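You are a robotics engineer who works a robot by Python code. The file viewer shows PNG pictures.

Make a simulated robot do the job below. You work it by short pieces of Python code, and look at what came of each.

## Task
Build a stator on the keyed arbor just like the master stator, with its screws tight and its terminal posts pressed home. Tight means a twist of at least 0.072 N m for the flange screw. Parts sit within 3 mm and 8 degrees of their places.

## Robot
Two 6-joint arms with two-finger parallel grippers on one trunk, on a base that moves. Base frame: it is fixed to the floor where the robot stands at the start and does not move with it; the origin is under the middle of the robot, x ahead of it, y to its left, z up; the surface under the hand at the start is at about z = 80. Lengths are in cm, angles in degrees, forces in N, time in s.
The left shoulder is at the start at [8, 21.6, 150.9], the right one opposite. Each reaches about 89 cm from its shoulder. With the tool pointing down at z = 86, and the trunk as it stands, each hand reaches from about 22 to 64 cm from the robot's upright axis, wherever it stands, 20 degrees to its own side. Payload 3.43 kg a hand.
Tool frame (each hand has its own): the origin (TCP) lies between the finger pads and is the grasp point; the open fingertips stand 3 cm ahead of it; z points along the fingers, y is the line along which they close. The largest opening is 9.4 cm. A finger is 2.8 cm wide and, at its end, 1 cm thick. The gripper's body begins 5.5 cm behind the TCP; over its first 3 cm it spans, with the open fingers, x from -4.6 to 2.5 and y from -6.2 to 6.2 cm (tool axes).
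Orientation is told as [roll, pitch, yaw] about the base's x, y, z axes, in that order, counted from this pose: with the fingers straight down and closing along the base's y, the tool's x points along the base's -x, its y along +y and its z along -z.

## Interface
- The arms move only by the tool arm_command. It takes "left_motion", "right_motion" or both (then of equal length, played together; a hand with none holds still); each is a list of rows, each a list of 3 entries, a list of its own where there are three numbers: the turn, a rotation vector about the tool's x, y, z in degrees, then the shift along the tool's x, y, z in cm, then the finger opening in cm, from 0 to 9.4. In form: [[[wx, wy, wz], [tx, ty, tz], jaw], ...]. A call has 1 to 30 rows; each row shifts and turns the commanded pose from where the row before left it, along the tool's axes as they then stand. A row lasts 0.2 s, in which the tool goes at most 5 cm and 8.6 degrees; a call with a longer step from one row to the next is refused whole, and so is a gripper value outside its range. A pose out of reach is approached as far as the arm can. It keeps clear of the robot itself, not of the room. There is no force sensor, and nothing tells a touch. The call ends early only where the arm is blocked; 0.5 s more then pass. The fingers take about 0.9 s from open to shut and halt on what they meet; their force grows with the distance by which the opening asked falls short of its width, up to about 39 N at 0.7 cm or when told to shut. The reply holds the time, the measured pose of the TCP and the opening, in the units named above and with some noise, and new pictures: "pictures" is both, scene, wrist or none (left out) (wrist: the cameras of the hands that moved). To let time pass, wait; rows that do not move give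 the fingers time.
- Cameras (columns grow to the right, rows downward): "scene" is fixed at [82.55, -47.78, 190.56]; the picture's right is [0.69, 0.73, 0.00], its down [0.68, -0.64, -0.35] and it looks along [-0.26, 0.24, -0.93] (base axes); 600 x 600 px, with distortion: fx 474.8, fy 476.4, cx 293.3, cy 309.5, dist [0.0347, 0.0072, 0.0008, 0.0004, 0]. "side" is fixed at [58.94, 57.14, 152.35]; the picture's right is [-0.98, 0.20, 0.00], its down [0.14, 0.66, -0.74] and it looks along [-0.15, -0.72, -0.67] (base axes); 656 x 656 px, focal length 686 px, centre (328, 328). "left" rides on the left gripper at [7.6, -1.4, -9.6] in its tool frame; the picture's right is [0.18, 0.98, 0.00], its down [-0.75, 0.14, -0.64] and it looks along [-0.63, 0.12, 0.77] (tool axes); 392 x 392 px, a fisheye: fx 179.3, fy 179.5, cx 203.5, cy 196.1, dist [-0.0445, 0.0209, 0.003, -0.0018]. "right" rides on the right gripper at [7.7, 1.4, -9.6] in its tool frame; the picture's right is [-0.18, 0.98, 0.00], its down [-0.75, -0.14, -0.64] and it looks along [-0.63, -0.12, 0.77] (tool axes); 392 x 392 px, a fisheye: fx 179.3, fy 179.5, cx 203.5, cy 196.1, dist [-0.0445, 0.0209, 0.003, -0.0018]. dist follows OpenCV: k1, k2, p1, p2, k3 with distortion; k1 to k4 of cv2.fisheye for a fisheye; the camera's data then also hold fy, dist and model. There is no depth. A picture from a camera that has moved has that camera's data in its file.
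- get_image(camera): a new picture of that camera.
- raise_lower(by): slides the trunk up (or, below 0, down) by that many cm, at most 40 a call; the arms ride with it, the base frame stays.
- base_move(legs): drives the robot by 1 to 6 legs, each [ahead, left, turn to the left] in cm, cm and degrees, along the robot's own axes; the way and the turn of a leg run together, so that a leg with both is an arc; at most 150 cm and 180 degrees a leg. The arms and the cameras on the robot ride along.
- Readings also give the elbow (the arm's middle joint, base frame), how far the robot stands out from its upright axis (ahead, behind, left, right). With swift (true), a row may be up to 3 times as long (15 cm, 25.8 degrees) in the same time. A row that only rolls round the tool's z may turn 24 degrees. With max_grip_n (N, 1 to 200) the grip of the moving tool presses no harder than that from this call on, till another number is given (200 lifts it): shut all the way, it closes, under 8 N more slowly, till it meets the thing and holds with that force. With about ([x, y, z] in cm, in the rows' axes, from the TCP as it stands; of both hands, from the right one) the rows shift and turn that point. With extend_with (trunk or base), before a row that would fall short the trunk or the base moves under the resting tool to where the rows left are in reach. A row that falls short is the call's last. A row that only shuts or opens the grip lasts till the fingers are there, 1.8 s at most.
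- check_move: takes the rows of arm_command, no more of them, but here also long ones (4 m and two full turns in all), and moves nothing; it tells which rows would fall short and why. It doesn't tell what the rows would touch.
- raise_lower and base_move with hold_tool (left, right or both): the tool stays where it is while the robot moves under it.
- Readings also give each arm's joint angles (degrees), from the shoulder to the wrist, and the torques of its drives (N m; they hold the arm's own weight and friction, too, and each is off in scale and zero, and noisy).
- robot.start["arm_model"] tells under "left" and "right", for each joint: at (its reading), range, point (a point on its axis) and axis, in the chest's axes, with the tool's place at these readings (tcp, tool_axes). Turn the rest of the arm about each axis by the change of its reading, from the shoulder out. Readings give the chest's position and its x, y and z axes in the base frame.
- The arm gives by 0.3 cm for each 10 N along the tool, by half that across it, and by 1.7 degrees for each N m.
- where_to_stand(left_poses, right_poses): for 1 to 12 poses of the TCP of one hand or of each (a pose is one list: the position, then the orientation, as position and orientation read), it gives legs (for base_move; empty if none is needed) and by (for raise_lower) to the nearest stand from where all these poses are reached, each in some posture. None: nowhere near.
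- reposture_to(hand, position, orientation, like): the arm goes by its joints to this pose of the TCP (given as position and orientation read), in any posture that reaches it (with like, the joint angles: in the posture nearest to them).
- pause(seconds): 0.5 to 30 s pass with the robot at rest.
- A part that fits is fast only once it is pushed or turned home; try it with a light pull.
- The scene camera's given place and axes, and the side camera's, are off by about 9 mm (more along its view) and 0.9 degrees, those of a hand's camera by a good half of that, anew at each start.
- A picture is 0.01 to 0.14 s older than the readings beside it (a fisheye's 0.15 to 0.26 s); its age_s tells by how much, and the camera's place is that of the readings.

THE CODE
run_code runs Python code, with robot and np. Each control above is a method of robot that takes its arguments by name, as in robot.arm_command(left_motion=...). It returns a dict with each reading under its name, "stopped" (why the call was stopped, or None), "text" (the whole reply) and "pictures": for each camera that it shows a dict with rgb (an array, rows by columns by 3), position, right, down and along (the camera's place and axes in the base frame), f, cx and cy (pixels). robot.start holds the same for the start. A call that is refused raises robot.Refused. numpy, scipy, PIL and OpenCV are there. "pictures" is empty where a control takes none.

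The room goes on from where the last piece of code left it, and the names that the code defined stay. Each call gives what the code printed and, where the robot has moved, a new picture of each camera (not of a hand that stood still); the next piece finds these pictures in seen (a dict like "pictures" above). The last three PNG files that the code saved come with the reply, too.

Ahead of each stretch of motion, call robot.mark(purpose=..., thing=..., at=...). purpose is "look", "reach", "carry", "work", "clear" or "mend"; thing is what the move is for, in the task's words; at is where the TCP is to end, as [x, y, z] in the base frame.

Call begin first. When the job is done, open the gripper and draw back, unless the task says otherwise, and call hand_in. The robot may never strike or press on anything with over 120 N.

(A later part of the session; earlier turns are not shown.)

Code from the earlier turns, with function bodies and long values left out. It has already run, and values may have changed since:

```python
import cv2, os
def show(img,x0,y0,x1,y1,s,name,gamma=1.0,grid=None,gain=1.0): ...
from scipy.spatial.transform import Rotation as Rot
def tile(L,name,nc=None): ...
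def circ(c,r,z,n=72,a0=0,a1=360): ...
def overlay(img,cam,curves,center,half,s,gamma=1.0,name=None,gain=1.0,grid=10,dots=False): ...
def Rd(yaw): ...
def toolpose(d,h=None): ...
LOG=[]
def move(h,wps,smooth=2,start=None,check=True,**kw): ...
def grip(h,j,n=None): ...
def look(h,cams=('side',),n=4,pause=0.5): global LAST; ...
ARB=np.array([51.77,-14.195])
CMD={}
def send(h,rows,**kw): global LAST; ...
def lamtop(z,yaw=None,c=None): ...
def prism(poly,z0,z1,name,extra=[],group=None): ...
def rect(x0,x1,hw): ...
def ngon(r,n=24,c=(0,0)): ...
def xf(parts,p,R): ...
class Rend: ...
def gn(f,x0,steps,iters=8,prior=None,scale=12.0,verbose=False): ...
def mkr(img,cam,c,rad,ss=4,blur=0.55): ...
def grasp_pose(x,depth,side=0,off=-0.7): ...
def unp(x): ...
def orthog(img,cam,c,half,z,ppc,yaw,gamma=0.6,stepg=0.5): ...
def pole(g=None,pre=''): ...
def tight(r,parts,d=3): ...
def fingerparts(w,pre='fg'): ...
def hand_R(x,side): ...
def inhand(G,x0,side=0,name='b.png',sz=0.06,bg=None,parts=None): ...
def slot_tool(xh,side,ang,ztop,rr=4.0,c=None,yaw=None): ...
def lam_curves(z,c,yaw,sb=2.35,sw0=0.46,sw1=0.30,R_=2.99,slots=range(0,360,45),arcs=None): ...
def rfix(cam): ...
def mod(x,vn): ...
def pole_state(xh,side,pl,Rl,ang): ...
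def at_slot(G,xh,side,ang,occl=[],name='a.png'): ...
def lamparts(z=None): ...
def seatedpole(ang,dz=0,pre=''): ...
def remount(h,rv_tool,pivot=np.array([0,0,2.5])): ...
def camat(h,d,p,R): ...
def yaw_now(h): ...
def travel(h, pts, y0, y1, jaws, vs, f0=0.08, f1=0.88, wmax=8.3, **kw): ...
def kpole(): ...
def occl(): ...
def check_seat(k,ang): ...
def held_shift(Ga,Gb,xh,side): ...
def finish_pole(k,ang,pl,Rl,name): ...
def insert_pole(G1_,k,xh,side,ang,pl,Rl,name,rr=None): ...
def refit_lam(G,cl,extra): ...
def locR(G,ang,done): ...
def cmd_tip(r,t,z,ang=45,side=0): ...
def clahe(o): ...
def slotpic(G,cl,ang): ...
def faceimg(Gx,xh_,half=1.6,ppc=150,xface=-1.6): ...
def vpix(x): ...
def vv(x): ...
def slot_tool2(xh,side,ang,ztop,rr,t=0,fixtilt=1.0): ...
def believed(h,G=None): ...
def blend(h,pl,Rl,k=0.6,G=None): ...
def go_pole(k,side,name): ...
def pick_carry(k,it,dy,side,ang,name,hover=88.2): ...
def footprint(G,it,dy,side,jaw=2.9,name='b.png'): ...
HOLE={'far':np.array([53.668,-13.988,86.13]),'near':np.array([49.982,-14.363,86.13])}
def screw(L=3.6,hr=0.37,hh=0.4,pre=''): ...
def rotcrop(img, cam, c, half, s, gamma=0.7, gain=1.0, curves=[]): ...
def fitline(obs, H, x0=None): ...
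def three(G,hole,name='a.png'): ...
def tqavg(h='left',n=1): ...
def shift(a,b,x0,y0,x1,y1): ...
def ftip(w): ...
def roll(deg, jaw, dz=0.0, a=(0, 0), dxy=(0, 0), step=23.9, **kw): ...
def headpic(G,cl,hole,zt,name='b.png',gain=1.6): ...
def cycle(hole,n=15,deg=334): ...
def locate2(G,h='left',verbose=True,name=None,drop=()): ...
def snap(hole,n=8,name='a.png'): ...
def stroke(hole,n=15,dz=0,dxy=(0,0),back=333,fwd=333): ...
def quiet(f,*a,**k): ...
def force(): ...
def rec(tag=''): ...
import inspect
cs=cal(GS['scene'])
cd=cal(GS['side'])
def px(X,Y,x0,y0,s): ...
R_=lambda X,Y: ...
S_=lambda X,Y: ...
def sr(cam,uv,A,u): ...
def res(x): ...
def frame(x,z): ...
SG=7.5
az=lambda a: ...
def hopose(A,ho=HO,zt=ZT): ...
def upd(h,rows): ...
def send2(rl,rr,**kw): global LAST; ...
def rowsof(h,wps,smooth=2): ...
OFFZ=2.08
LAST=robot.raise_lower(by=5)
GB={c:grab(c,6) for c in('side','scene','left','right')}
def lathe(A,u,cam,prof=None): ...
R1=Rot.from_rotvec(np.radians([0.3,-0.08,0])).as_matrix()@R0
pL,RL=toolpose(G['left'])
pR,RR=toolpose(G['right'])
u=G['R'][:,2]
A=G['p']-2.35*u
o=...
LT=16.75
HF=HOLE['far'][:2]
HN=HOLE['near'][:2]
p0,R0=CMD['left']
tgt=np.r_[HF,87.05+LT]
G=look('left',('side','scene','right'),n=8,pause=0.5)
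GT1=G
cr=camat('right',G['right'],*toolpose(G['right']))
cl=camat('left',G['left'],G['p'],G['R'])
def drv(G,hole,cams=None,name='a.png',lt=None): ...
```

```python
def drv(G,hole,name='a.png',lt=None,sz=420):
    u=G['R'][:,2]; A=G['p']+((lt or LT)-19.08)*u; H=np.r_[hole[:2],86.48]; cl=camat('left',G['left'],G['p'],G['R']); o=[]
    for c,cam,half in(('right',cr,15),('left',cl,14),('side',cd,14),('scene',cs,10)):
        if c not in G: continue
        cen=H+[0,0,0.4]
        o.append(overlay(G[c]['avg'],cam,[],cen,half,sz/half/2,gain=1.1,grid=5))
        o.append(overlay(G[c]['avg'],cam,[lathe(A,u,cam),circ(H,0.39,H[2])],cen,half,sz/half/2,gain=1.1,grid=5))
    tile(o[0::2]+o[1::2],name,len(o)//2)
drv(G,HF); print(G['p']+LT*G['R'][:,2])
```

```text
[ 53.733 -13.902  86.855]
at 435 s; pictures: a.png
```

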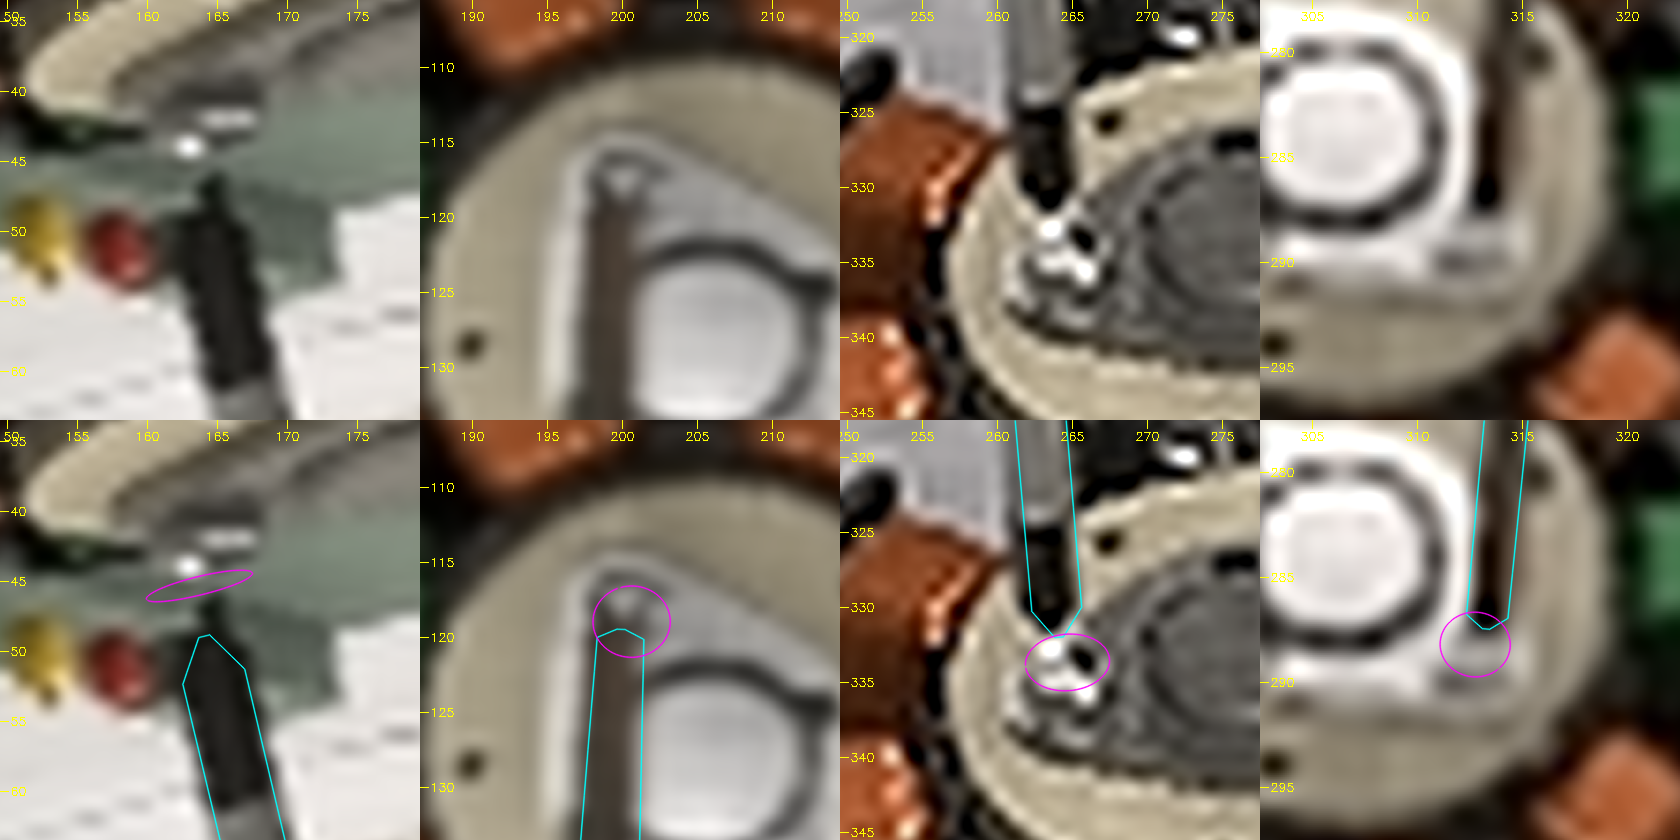

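```python
p0,R0=CMD['left']
robot.mark(purpose='work',thing='flange screw',at=(p0+[-0.075,-0.08,-0.8]).tolist())
move('left',[(p0+[-0.075,-0.08,-0.08],R0,0,0.2),(p0+[-0.075,-0.08,-0.8],R0,0,0.25)],smooth=1,start=CMD['left'],max_grip_n=9)
G=look('left',('side','scene','right'),n=8,pause=0.5); GT2=G
drv(G,HF); print(G['p']+LT*G['R'][:,2],CMD['left'][0])
def hang(G):
    return show(G['left']['avg'],160,165,236,225,5.5,None,gain=1.3,grid=10)
tile([hang(GT1),hang(G)],'b.png')
```

```text
t 436.1 left pose [ 53.516 -14.097 102.955] [  0.26  -0.14 148.08] read [53.52, -14.03, 102.84] [0.4, 0.0, 148.1] w 3.32 err [-0.077 -0.029 -0.045]
   q [-22.5, 6.2, 0.0, 105.3, 0.3, -111.6, 158.7] tq [0.15, 9.99, 0.72, 8.26, -0.07, 0.26, 0.03] chest [12.39, -29.81, 150.79]
look t 436.6 left [ 53.509 -14.099 102.953] [  0.26  -0.12 148.09] w 3.32 tq [0.08, 10.44, 0.69, 8.09, -0.11, 0.23, 0.02]
[ 53.439 -14.143  86.203] [ 53.593 -14.068 103.   ]
at 437 s; pictures: scene, left, side, a.png, b.png
```

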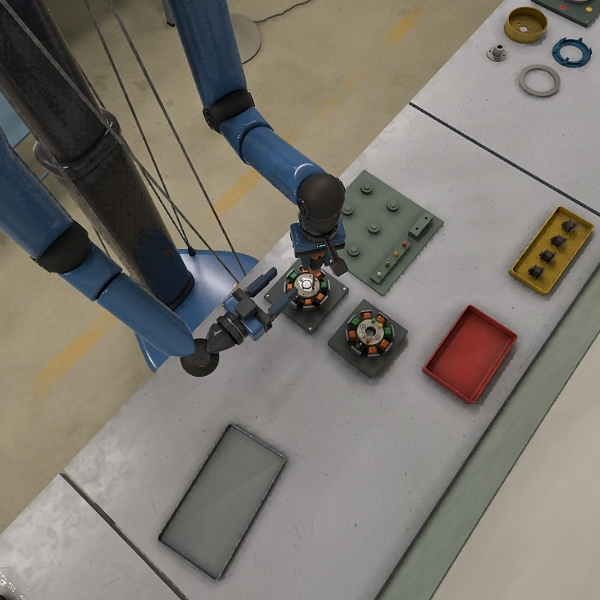

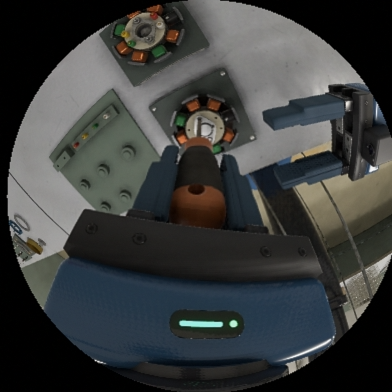

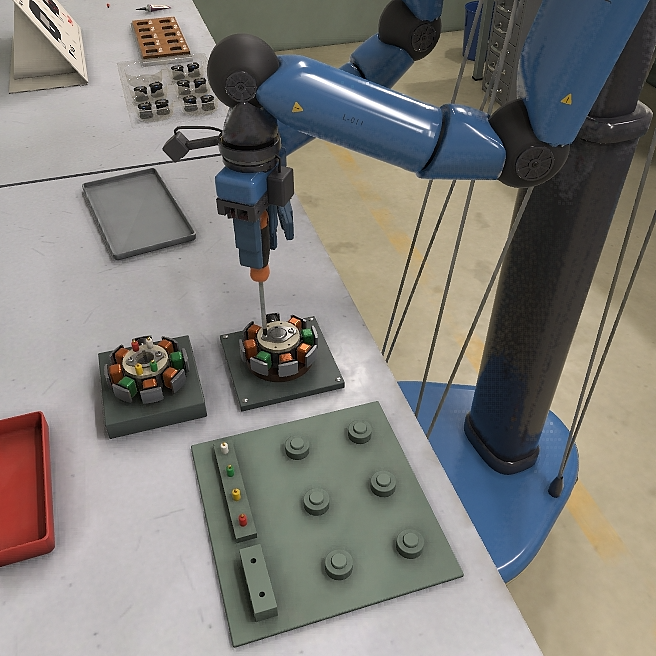

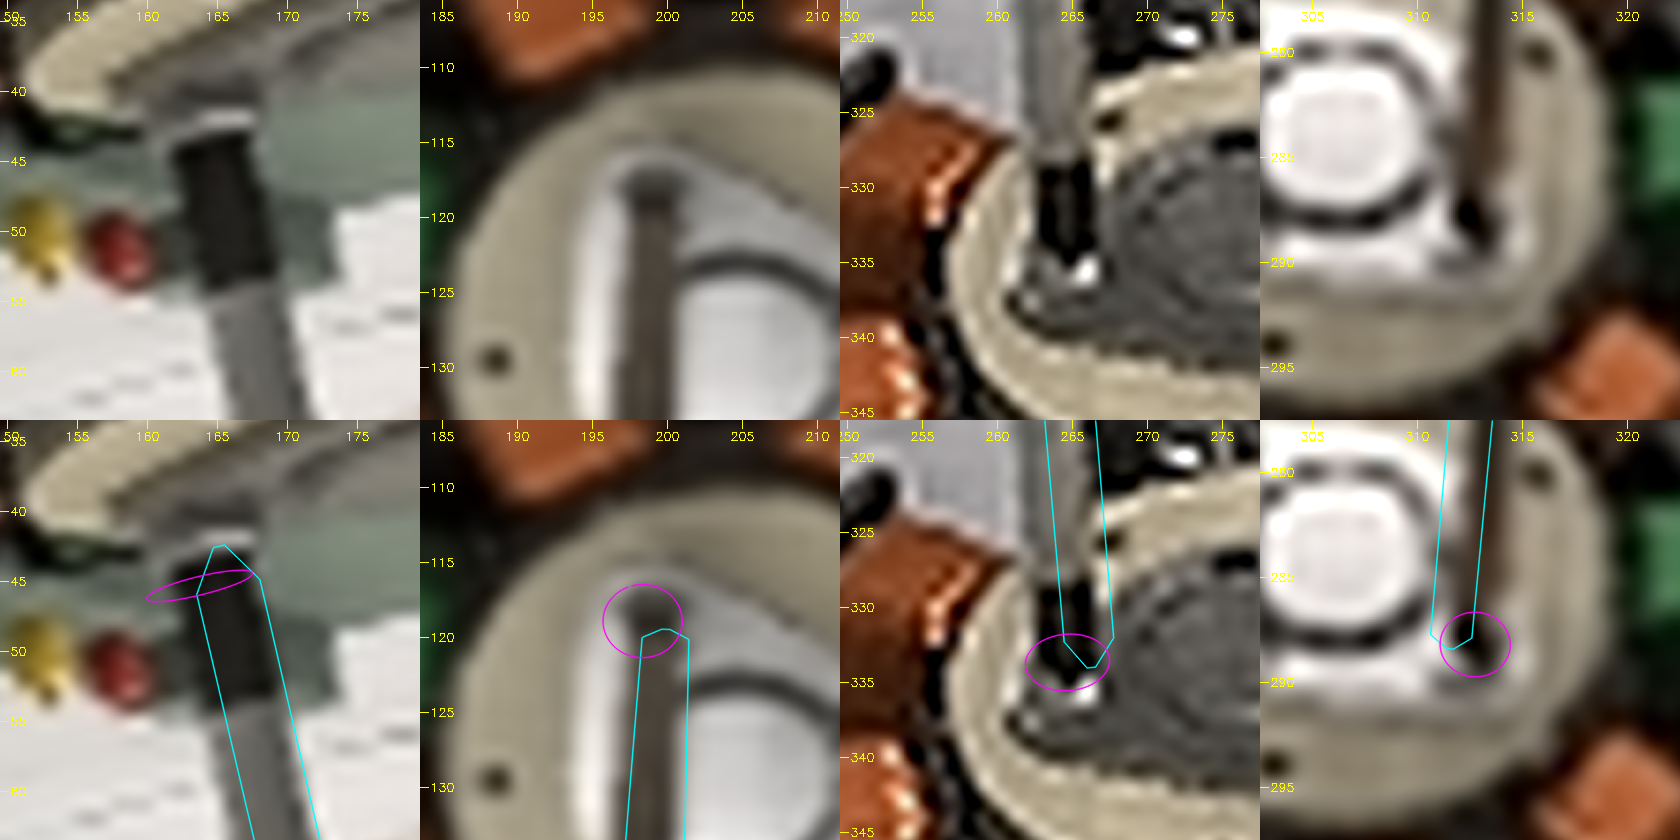

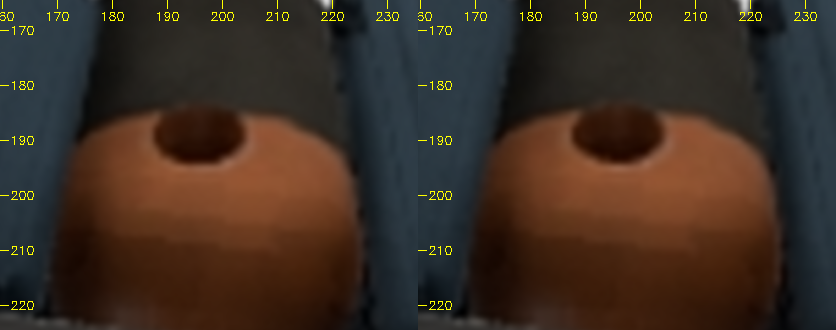

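```python
def blkedge(G):
    # height (right camera rows) of the edge between the black bit and the bright shaft
    im=G['right']['avg'].mean(2); uv=cr.proj(np.r_[CUR[:2],87.6]); best=None
    P=np.array([np.r_[CUR[:2],z] for z in np.linspace(86.9,88.8,96)]); q=cr.proj(P).astype(np.float32); 
    v=np.mean([cv2.remap(im.astype(np.float32),q[:,:1]+d,q[:,1:],cv2.INTER_LINEAR)[:,0] for d in(0,0.5,1.0)],0)
    lo,hi=np.percentile(v,10),np.percentile(v,92); i=np.where((v[:-1]<(lo+hi)/2)&(v[1:]>=(lo+hi)/2))[0]
    return [round(float(P[k,2]+0.02*((lo+hi)/2-v[k])/(v[k+1]-v[k])),3) for k in i]
def hangpos(G):
    im=G['left']['avg']; g=im[176:204,168:228,0]; 
    m=(im[176:204,168:228,0]<0.55*np.median(im[196:204,185:210,0]))&(im[176:204,168:228,0]>1.8*im[176:204,168:228,1])
    m=cv2.morphologyEx(m.astype(np.uint8),cv2.MORPH_OPEN,np.ones((3,3)))
    n,lab,stt,cen=cv2.connectedComponentsWithStats(m)
    if n<2: return None
    k=1+np.argmax(stt[1:,4]); return (cen[k]+[168,176]).round(2).tolist(),int(stt[k,4])
CUR=HF
print(blkedge(GT1),blkedge(GT2),hangpos(GT1),hangpos(GT2))
SEQ=[]
def obs(tag=''):
    t0=LAST['left_joint torques']; G=quiet(look,'left',('side','right'),n=6,pause=0); SEQ.append(G); G['yaw']=yaw_now('left'); G['tq']=t0
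    print(tag,'yaw',round(G['yaw']),'z cmd',CMD['left'][0][2].round(2),'w',G['w'],'tq',t0,'bit',blkedge(G),'hang',hangpos(G)); return G
quiet(send,'left',[[[0,0,0],[0,0,0.15],0],[[0,0,0],[0,0,0.15],0]]); G=obs('press')
drv(G,HF)
```

```text
[88.306] [87.522] ([195.62, 189.31], 122) ([195.72, 189.03], 118)
press yaw 148 z cmd 102.7 w 3.32 tq [-0.08, 8.5, 0.78, 5.81, -0.1, 0.38, 0.06] bit [87.505] hang ([195.77, 189.13], 115)
at 437 s; pictures: scene, side, a.png
```

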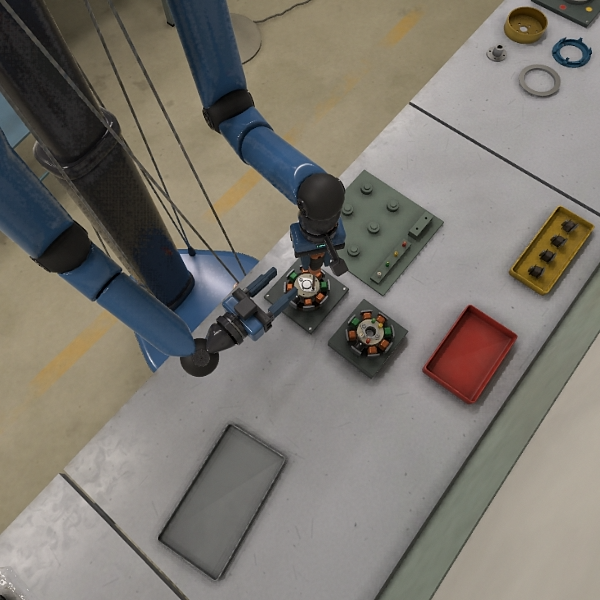

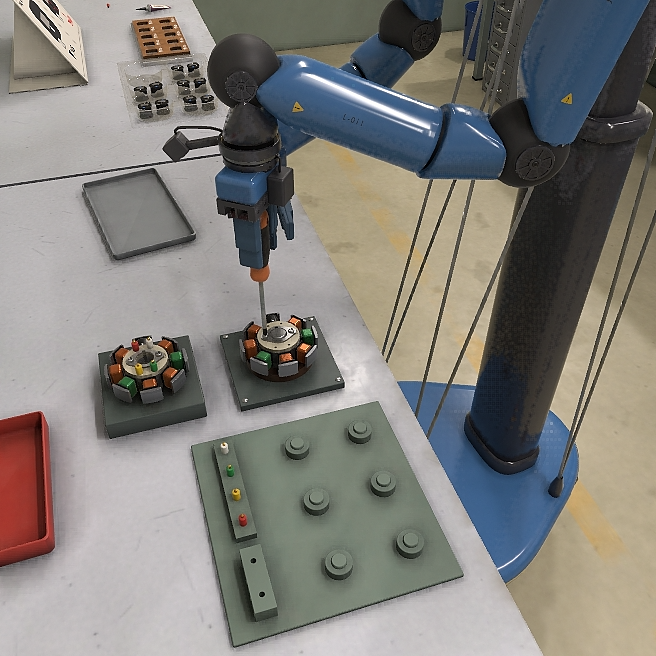

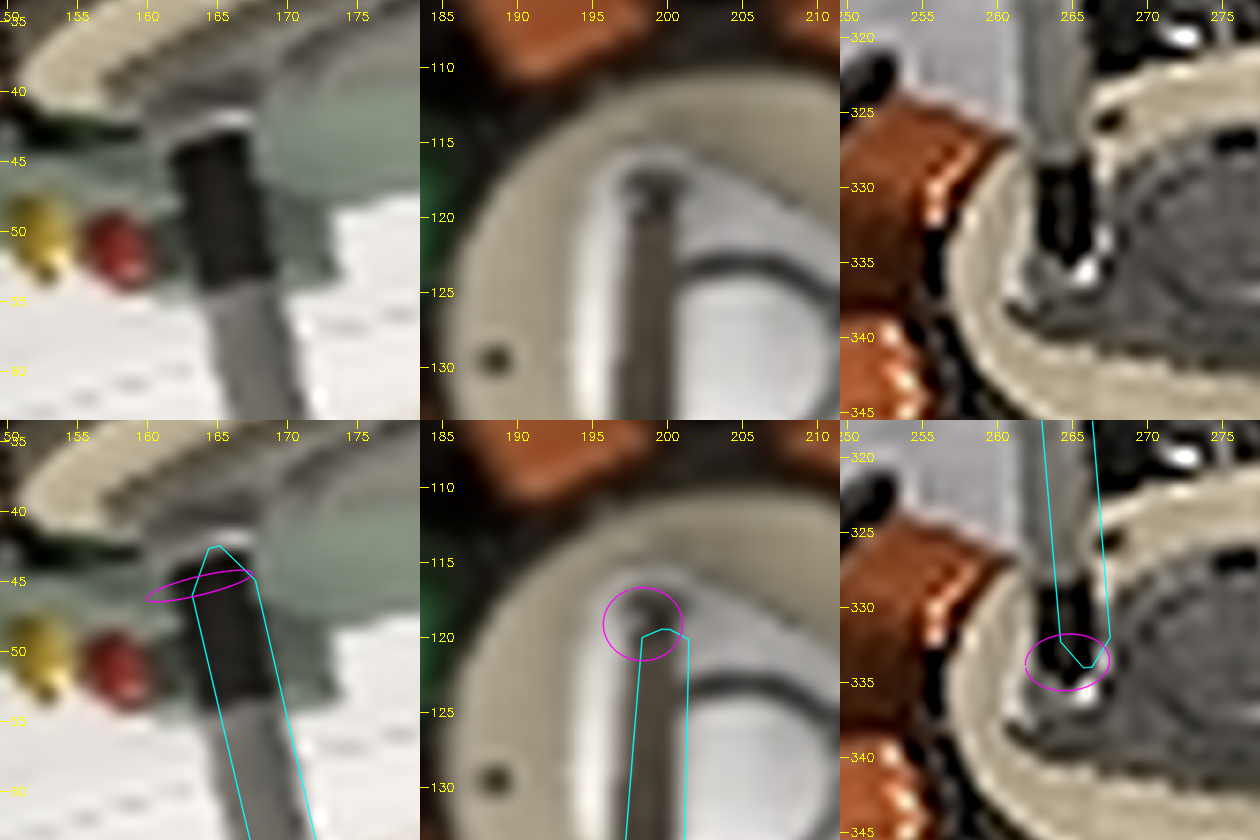

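```python
quiet(roll,45,0,dxy=(0.05,0.07),step=15.1); G=obs('45')
def side_pic(G,hole,half=9): return overlay(G['side']['avg'],cd,[],np.r_[hole[:2],86.6],half,210/half,gain=1.0,grid=5)
def right_pic(G,hole,half=12): return overlay(G['right']['avg'],cr,[],np.r_[hole[:2],86.9],half,210/half,gain=1.3,grid=5)
def strip(L,hole,name='a.png'): tile([side_pic(g,hole) for g in L]+[right_pic(g,hole) for g in L]+[hang(g) for g in L],name,len(L))
strip(SEQ[-2:],HF)
```

```text
45 yaw 103 z cmd 102.7 w 3.32 tq [-0.12, 8.65, 0.74, 5.97, -0.09, 0.22, -0.18] bit [87.491] hang ([197.7, 189.26], 80)
at 438 s; pictures: scene, left, side, a.png
```

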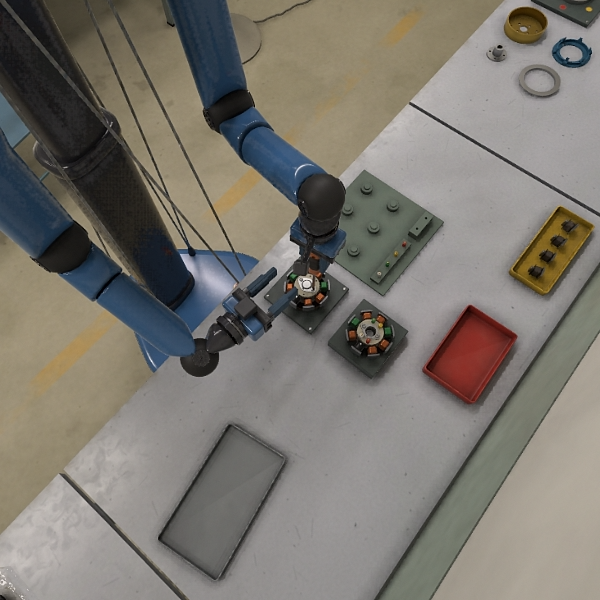

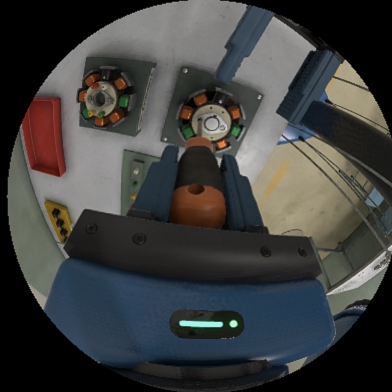

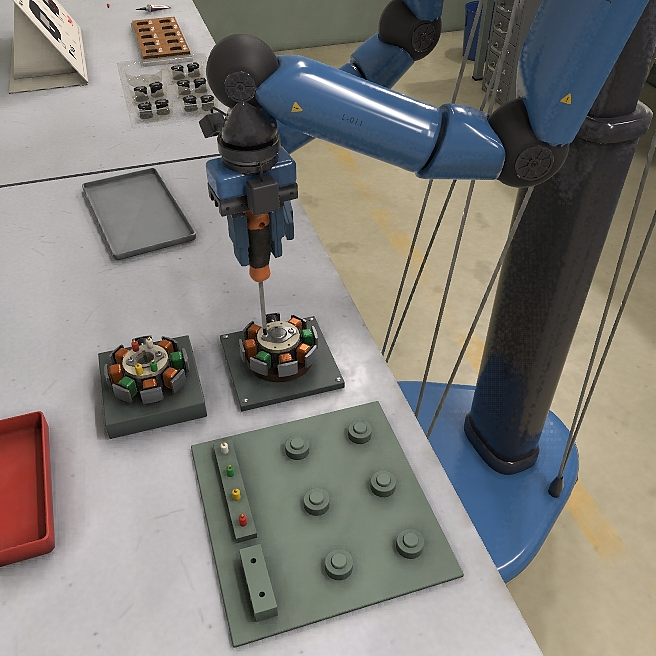

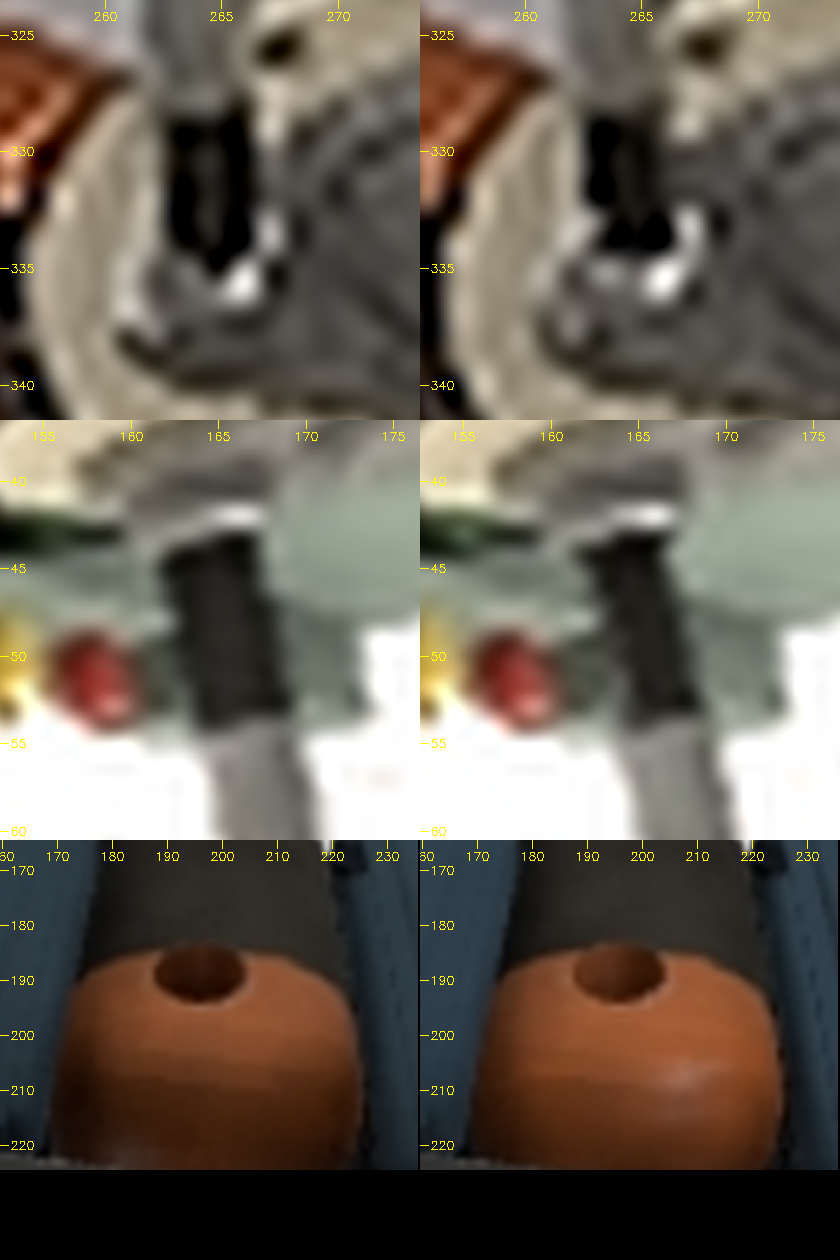

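```python
T=[]
for i in range(4):
    LAST=robot.pause(seconds=0.5); T.append(LAST['left_joint torques']); print(LAST['time'],LAST['left_joint torques'],LAST['left_joint angles'],LAST['left_orientation'])
print(np.mean(T,0).round(3))
print([ (round(l[3]['time'],1),l[3]['left_joint torques'][6]) for l in LOG[-40:]])
```

```text
438.9 [0.0, 8.52, 0.89, 6.16, -0.05, 0.29, -0.15] [-22.5, 6.4, 0.0, 105.0, 0.2, -111.6, 113.8] [0.3, 0.1, 103.2]
439.4 [0.1, 8.33, 0.82, 6.17, -0.02, 0.33, -0.09] [-22.5, 6.4, 0.0, 105.0, 0.2, -111.6, 113.7] [0.3, 0.1, 103.2]
439.9 [-0.04, 8.39, 0.71, 6.21, 0.0, 0.28, -0.1] [-22.5, 6.4, 0.0, 105.0, 0.2, -111.6, 113.7] [0.3, 0.1, 103.1]
440.4 [-0.07, 8.26, 0.77, 6.21, -0.08, 0.27, -0.1] [-22.5, 6.4, 0.0, 105.0, 0.2, -111.6, 113.7] [0.3, 0.1, 103.1]
[-0.003  8.375  0.798  6.188 -0.038  0.292 -0.11 ]
[(368.5, 0.05), (369.4, -0.01), (372.6, 0.02), (376.4, 0.0), (377.4, 0.02), (380.7, 0.04), (385.1, -0.01), (386.8, 0.01), (387.5, -0.01), (388.1, 0.01), (388.7, 0.0), (389.3, 0.03), (389.9, -0.05), (390.6, -0.03), (393.2, -0.06), (397.0, -0.01), (398.4, 0.05), (399.5, 0.04), (400.5, 0.09), (401.2, 0.01), (401.9, -0.01), (402.5, 0.04), (403.1, 0.0), (403.6, 0.0), (405.8, 0.04), (406.4, 0.04), (407.0, -0.02), (412.2, 0.02), (412.2, 0.02), (417.3, 0.04), (417.3, 0.04), (419.7, 0.04), (421.2, 0.03), (426.7, 0.04), (428.6, 0.03), (430.4, 0.03), (431.2, 0.02), (434.4, 0.05), (436.1, 0.03), (438.4, -0.18)]
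at 440 s; pictures: scene, side
```

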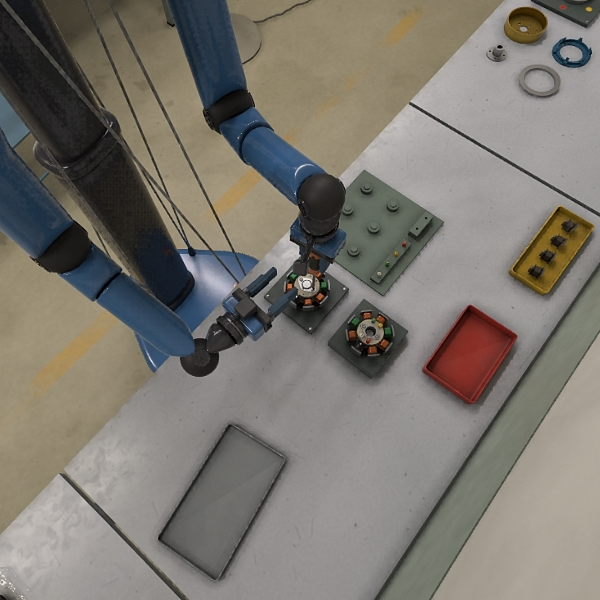

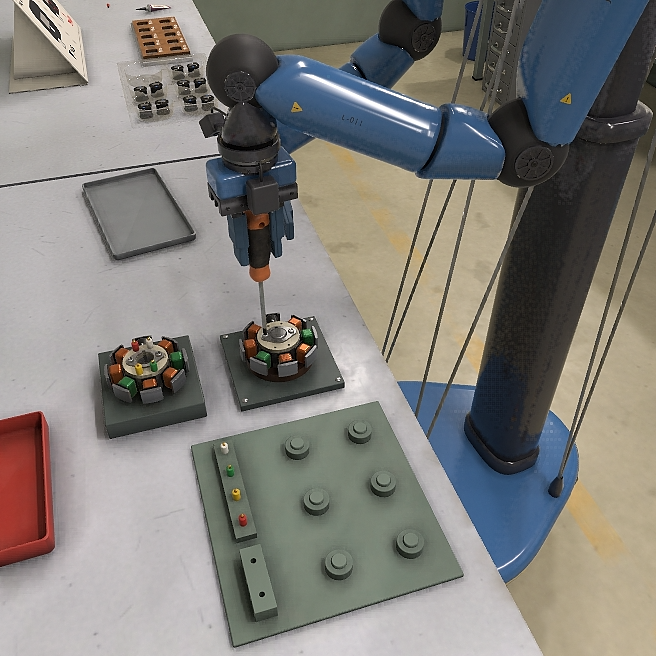

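```python
p0,R0=CMD['left']; tgt=np.r_[HN+[-0.03,-0.03],103.8]; print(p0)
robot.mark(purpose='carry',thing='screwdriver to the flange screw',at=tgt.tolist())
move('left',[(p0+[0,0,0.6],R0,0,0.3),(np.r_[p0[:2],103.95],R0,0,0.65),(np.r_[tgt[:2],103.95],Rd(135),0,1.0,8.5),(tgt,Rd(135),0,1.0)],smooth=1,start=CMD['left'])
G=look('left',('side','scene','right'),n=8,pause=0.5); GT3=G; CUR=HN
drv(G,HN); print(G['p']+LT*G['R'][:,2],blkedge(G),hangpos(G))
tile([overlay(g['side']['avg'],cd,[],np.r_[ARB[:2],86.3],26,14,grid=10) for g in(GB,G)],'b.png')
```

```text
[ 53.643 -13.998 102.7  ]
t 442.6 left pose [ 50.082 -14.392 103.756] [  0.32  -0.14 135.14] read [49.86, -14.4, 103.71] [0.4, -0.3, 135.2] w 3.32 err [ 0.13   0.001 -0.044]
   q [-24.1, 1.3, 0.0, 112.7, 0.2, -114.4, 147.5] tq [0.23, 9.22, 0.89, 7.7, -0.04, 0.16, -0.01] chest [12.56, -29.61, 150.92]
look t 443.1 left [ 50.091 -14.396 103.763] [  0.3   -0.12 135.08] w 3.32 tq [0.22, 9.06, 0.78, 8.02, -0.08, 0.13, 0.02]
[ 50.005 -14.434  87.013] [88.313] ([195.73, 189.1], 113)
at 443 s; pictures: scene, left, side, a.png, b.png
```

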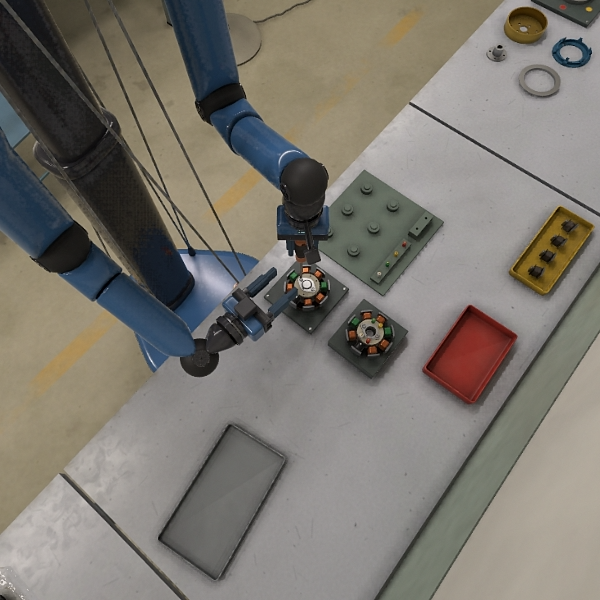

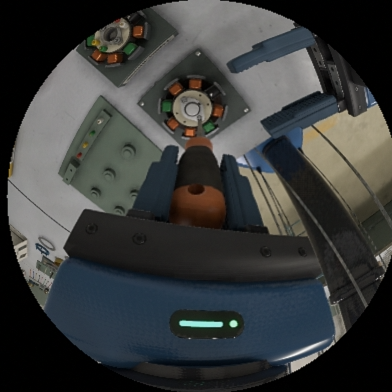

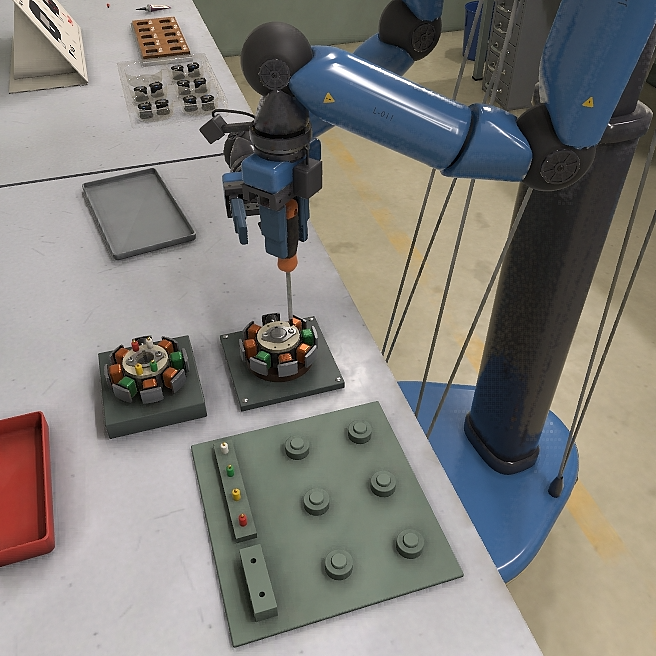

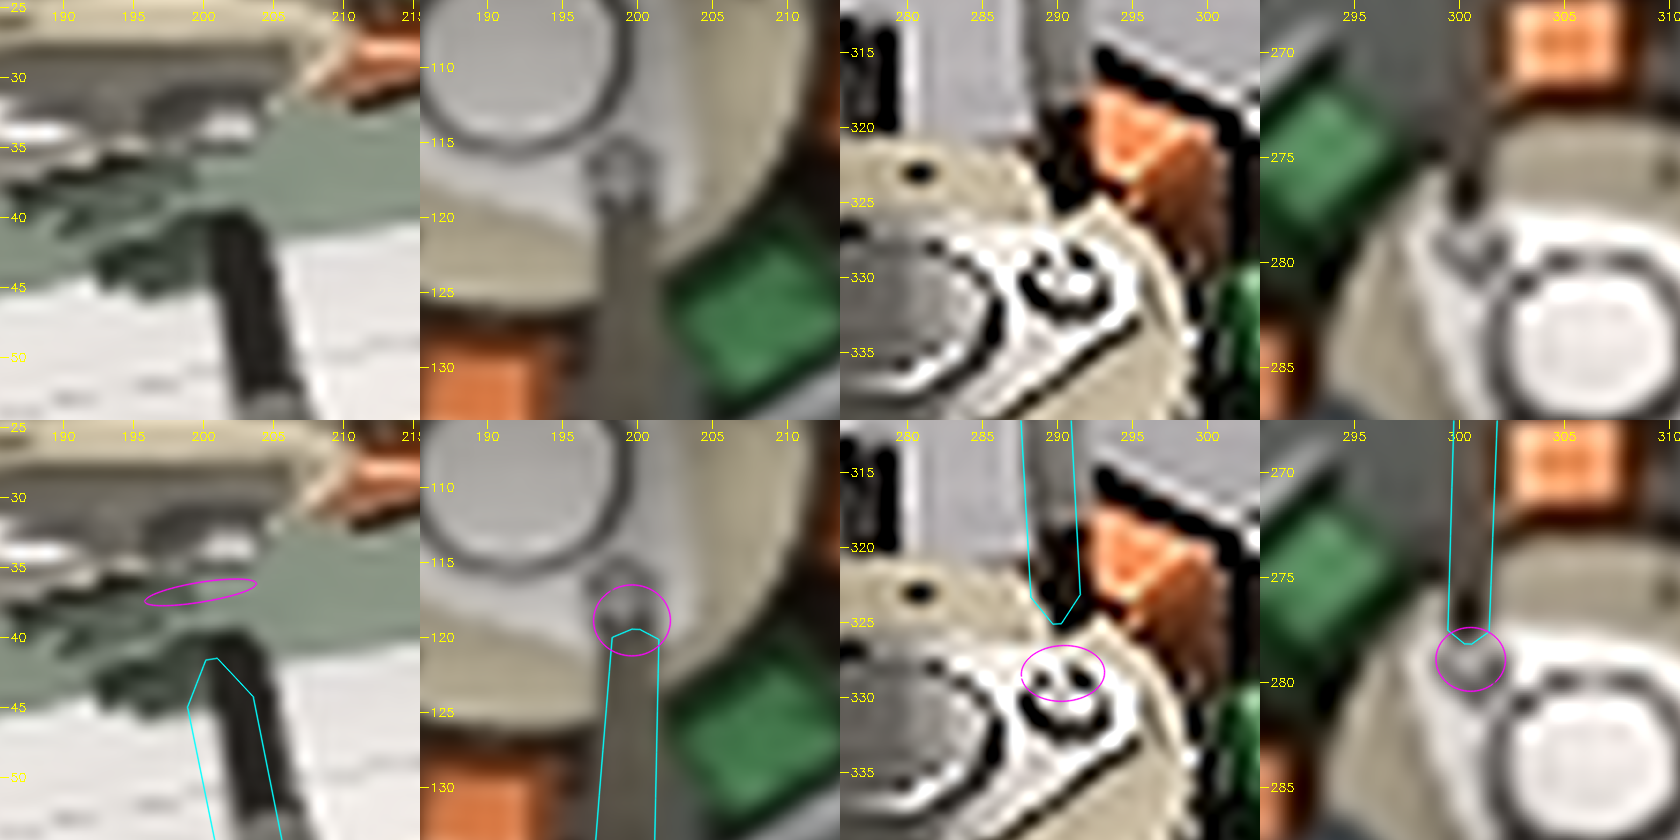

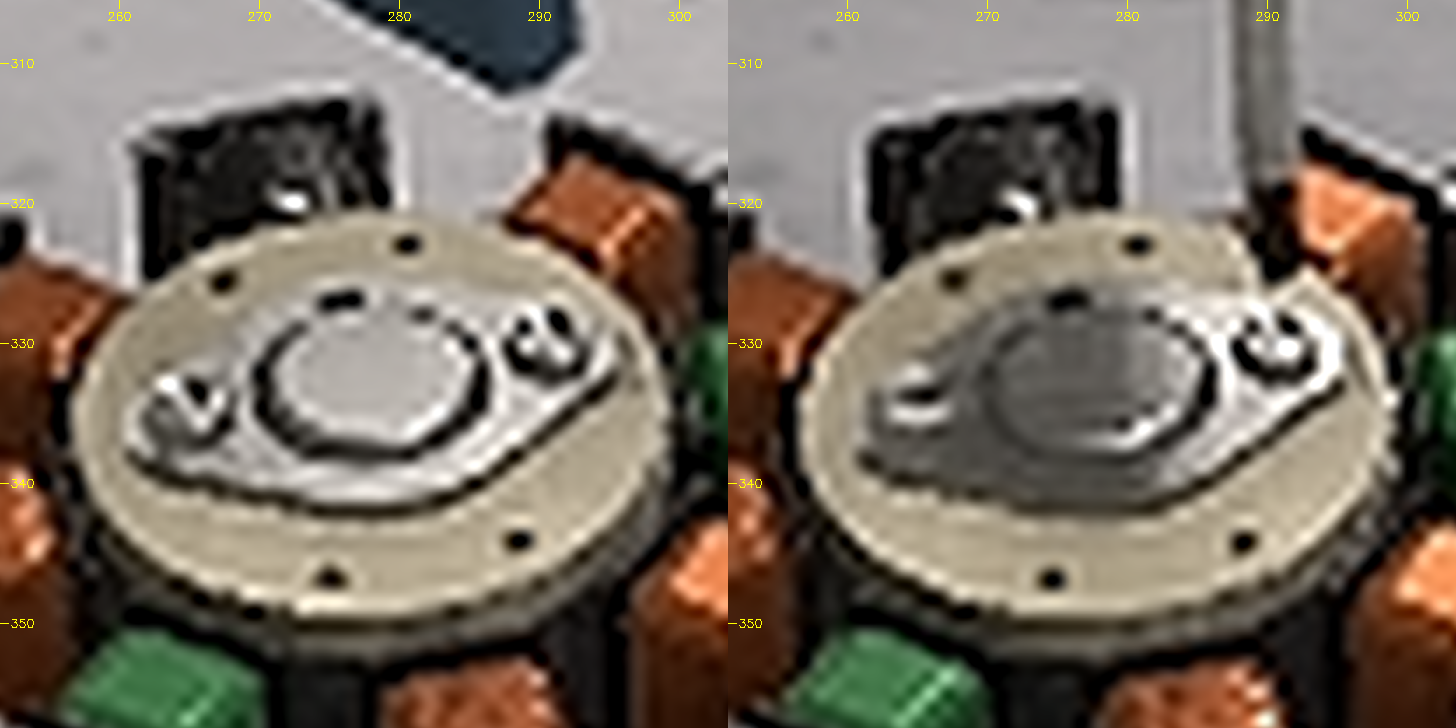

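```python
p0,R0=CMD['left']; d=np.array([0.04,-0.04,0])
robot.mark(purpose='work',thing='flange screw',at=(p0+d+[0,0,-1.1]).tolist())
quiet(move,'left',[(p0+d+[0,0,-0.15],R0,0,0.2),(p0+d+[0,0,-1.1],R0,0,0.25)],smooth=1,start=CMD['left'])
G=obs('press near'); strip([GT3,G],HN)
```

```text
press near yaw 135 z cmd 102.7 w 3.34 tq [0.05, 5.76, 0.85, 6.0, 0.01, 0.33, -0.02] bit [87.592] hang ([196.08, 188.71], 108)
at 444 s; pictures: scene, right, left, side, a.png
```

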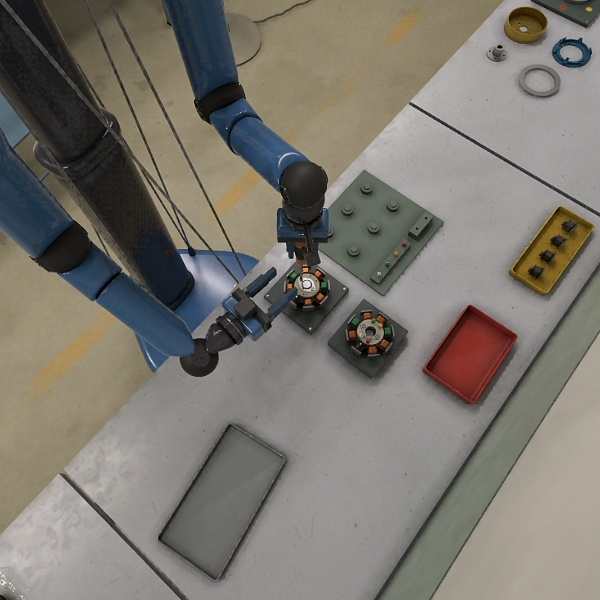

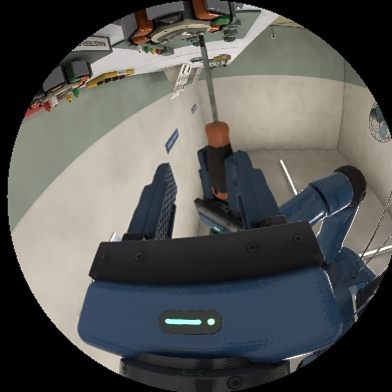

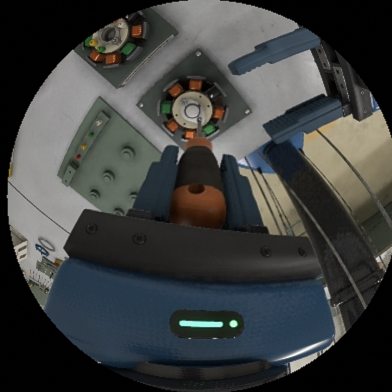

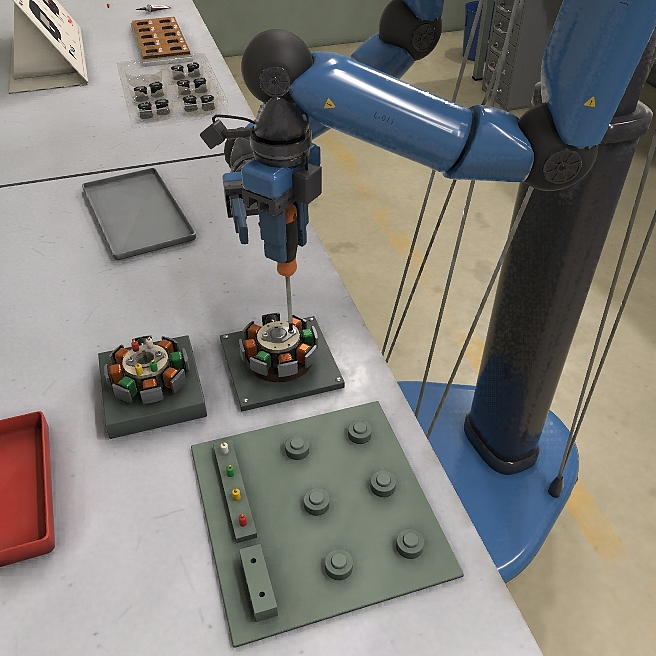

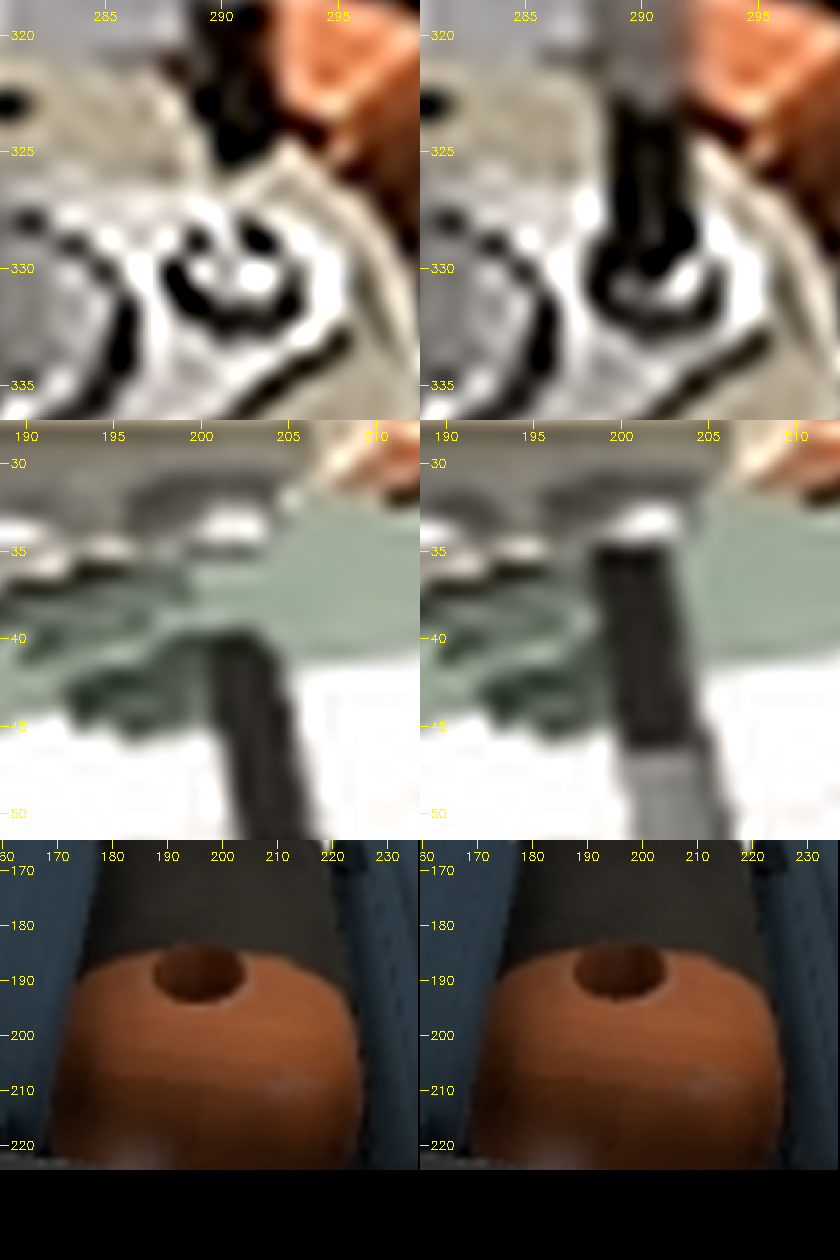

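```python
n0=len(SEQ)
for k in range(3):
    quiet(roll,20,0,step=10.1); G=obs('turn')
    if LAST['left_joint torques'][6]<-0.075: break
strip(SEQ[n0-1:],HN)
```

```text
turn yaw 115 z cmd 102.7 w 3.33 tq [0.38, 5.66, 0.82, 5.5, -0.15, 0.14, 0.03] bit [87.592] hang ([197.04, 188.19], 93)
turn yaw 95 z cmd 102.7 w 3.33 tq [-0.26, 6.54, 0.78, 5.18, -0.21, 0.24, 0.03] bit [87.586] hang ([198.14, 188.35], 74)
turn yaw 75 z cmd 102.7 w 3.33 tq [-0.2, 5.87, 0.69, 5.68, -0.1, 0.36, -0.03] bit [87.582] hang ([199.91, 188.47], 43)
at 447 s; pictures: scene, left, side, a.png
```

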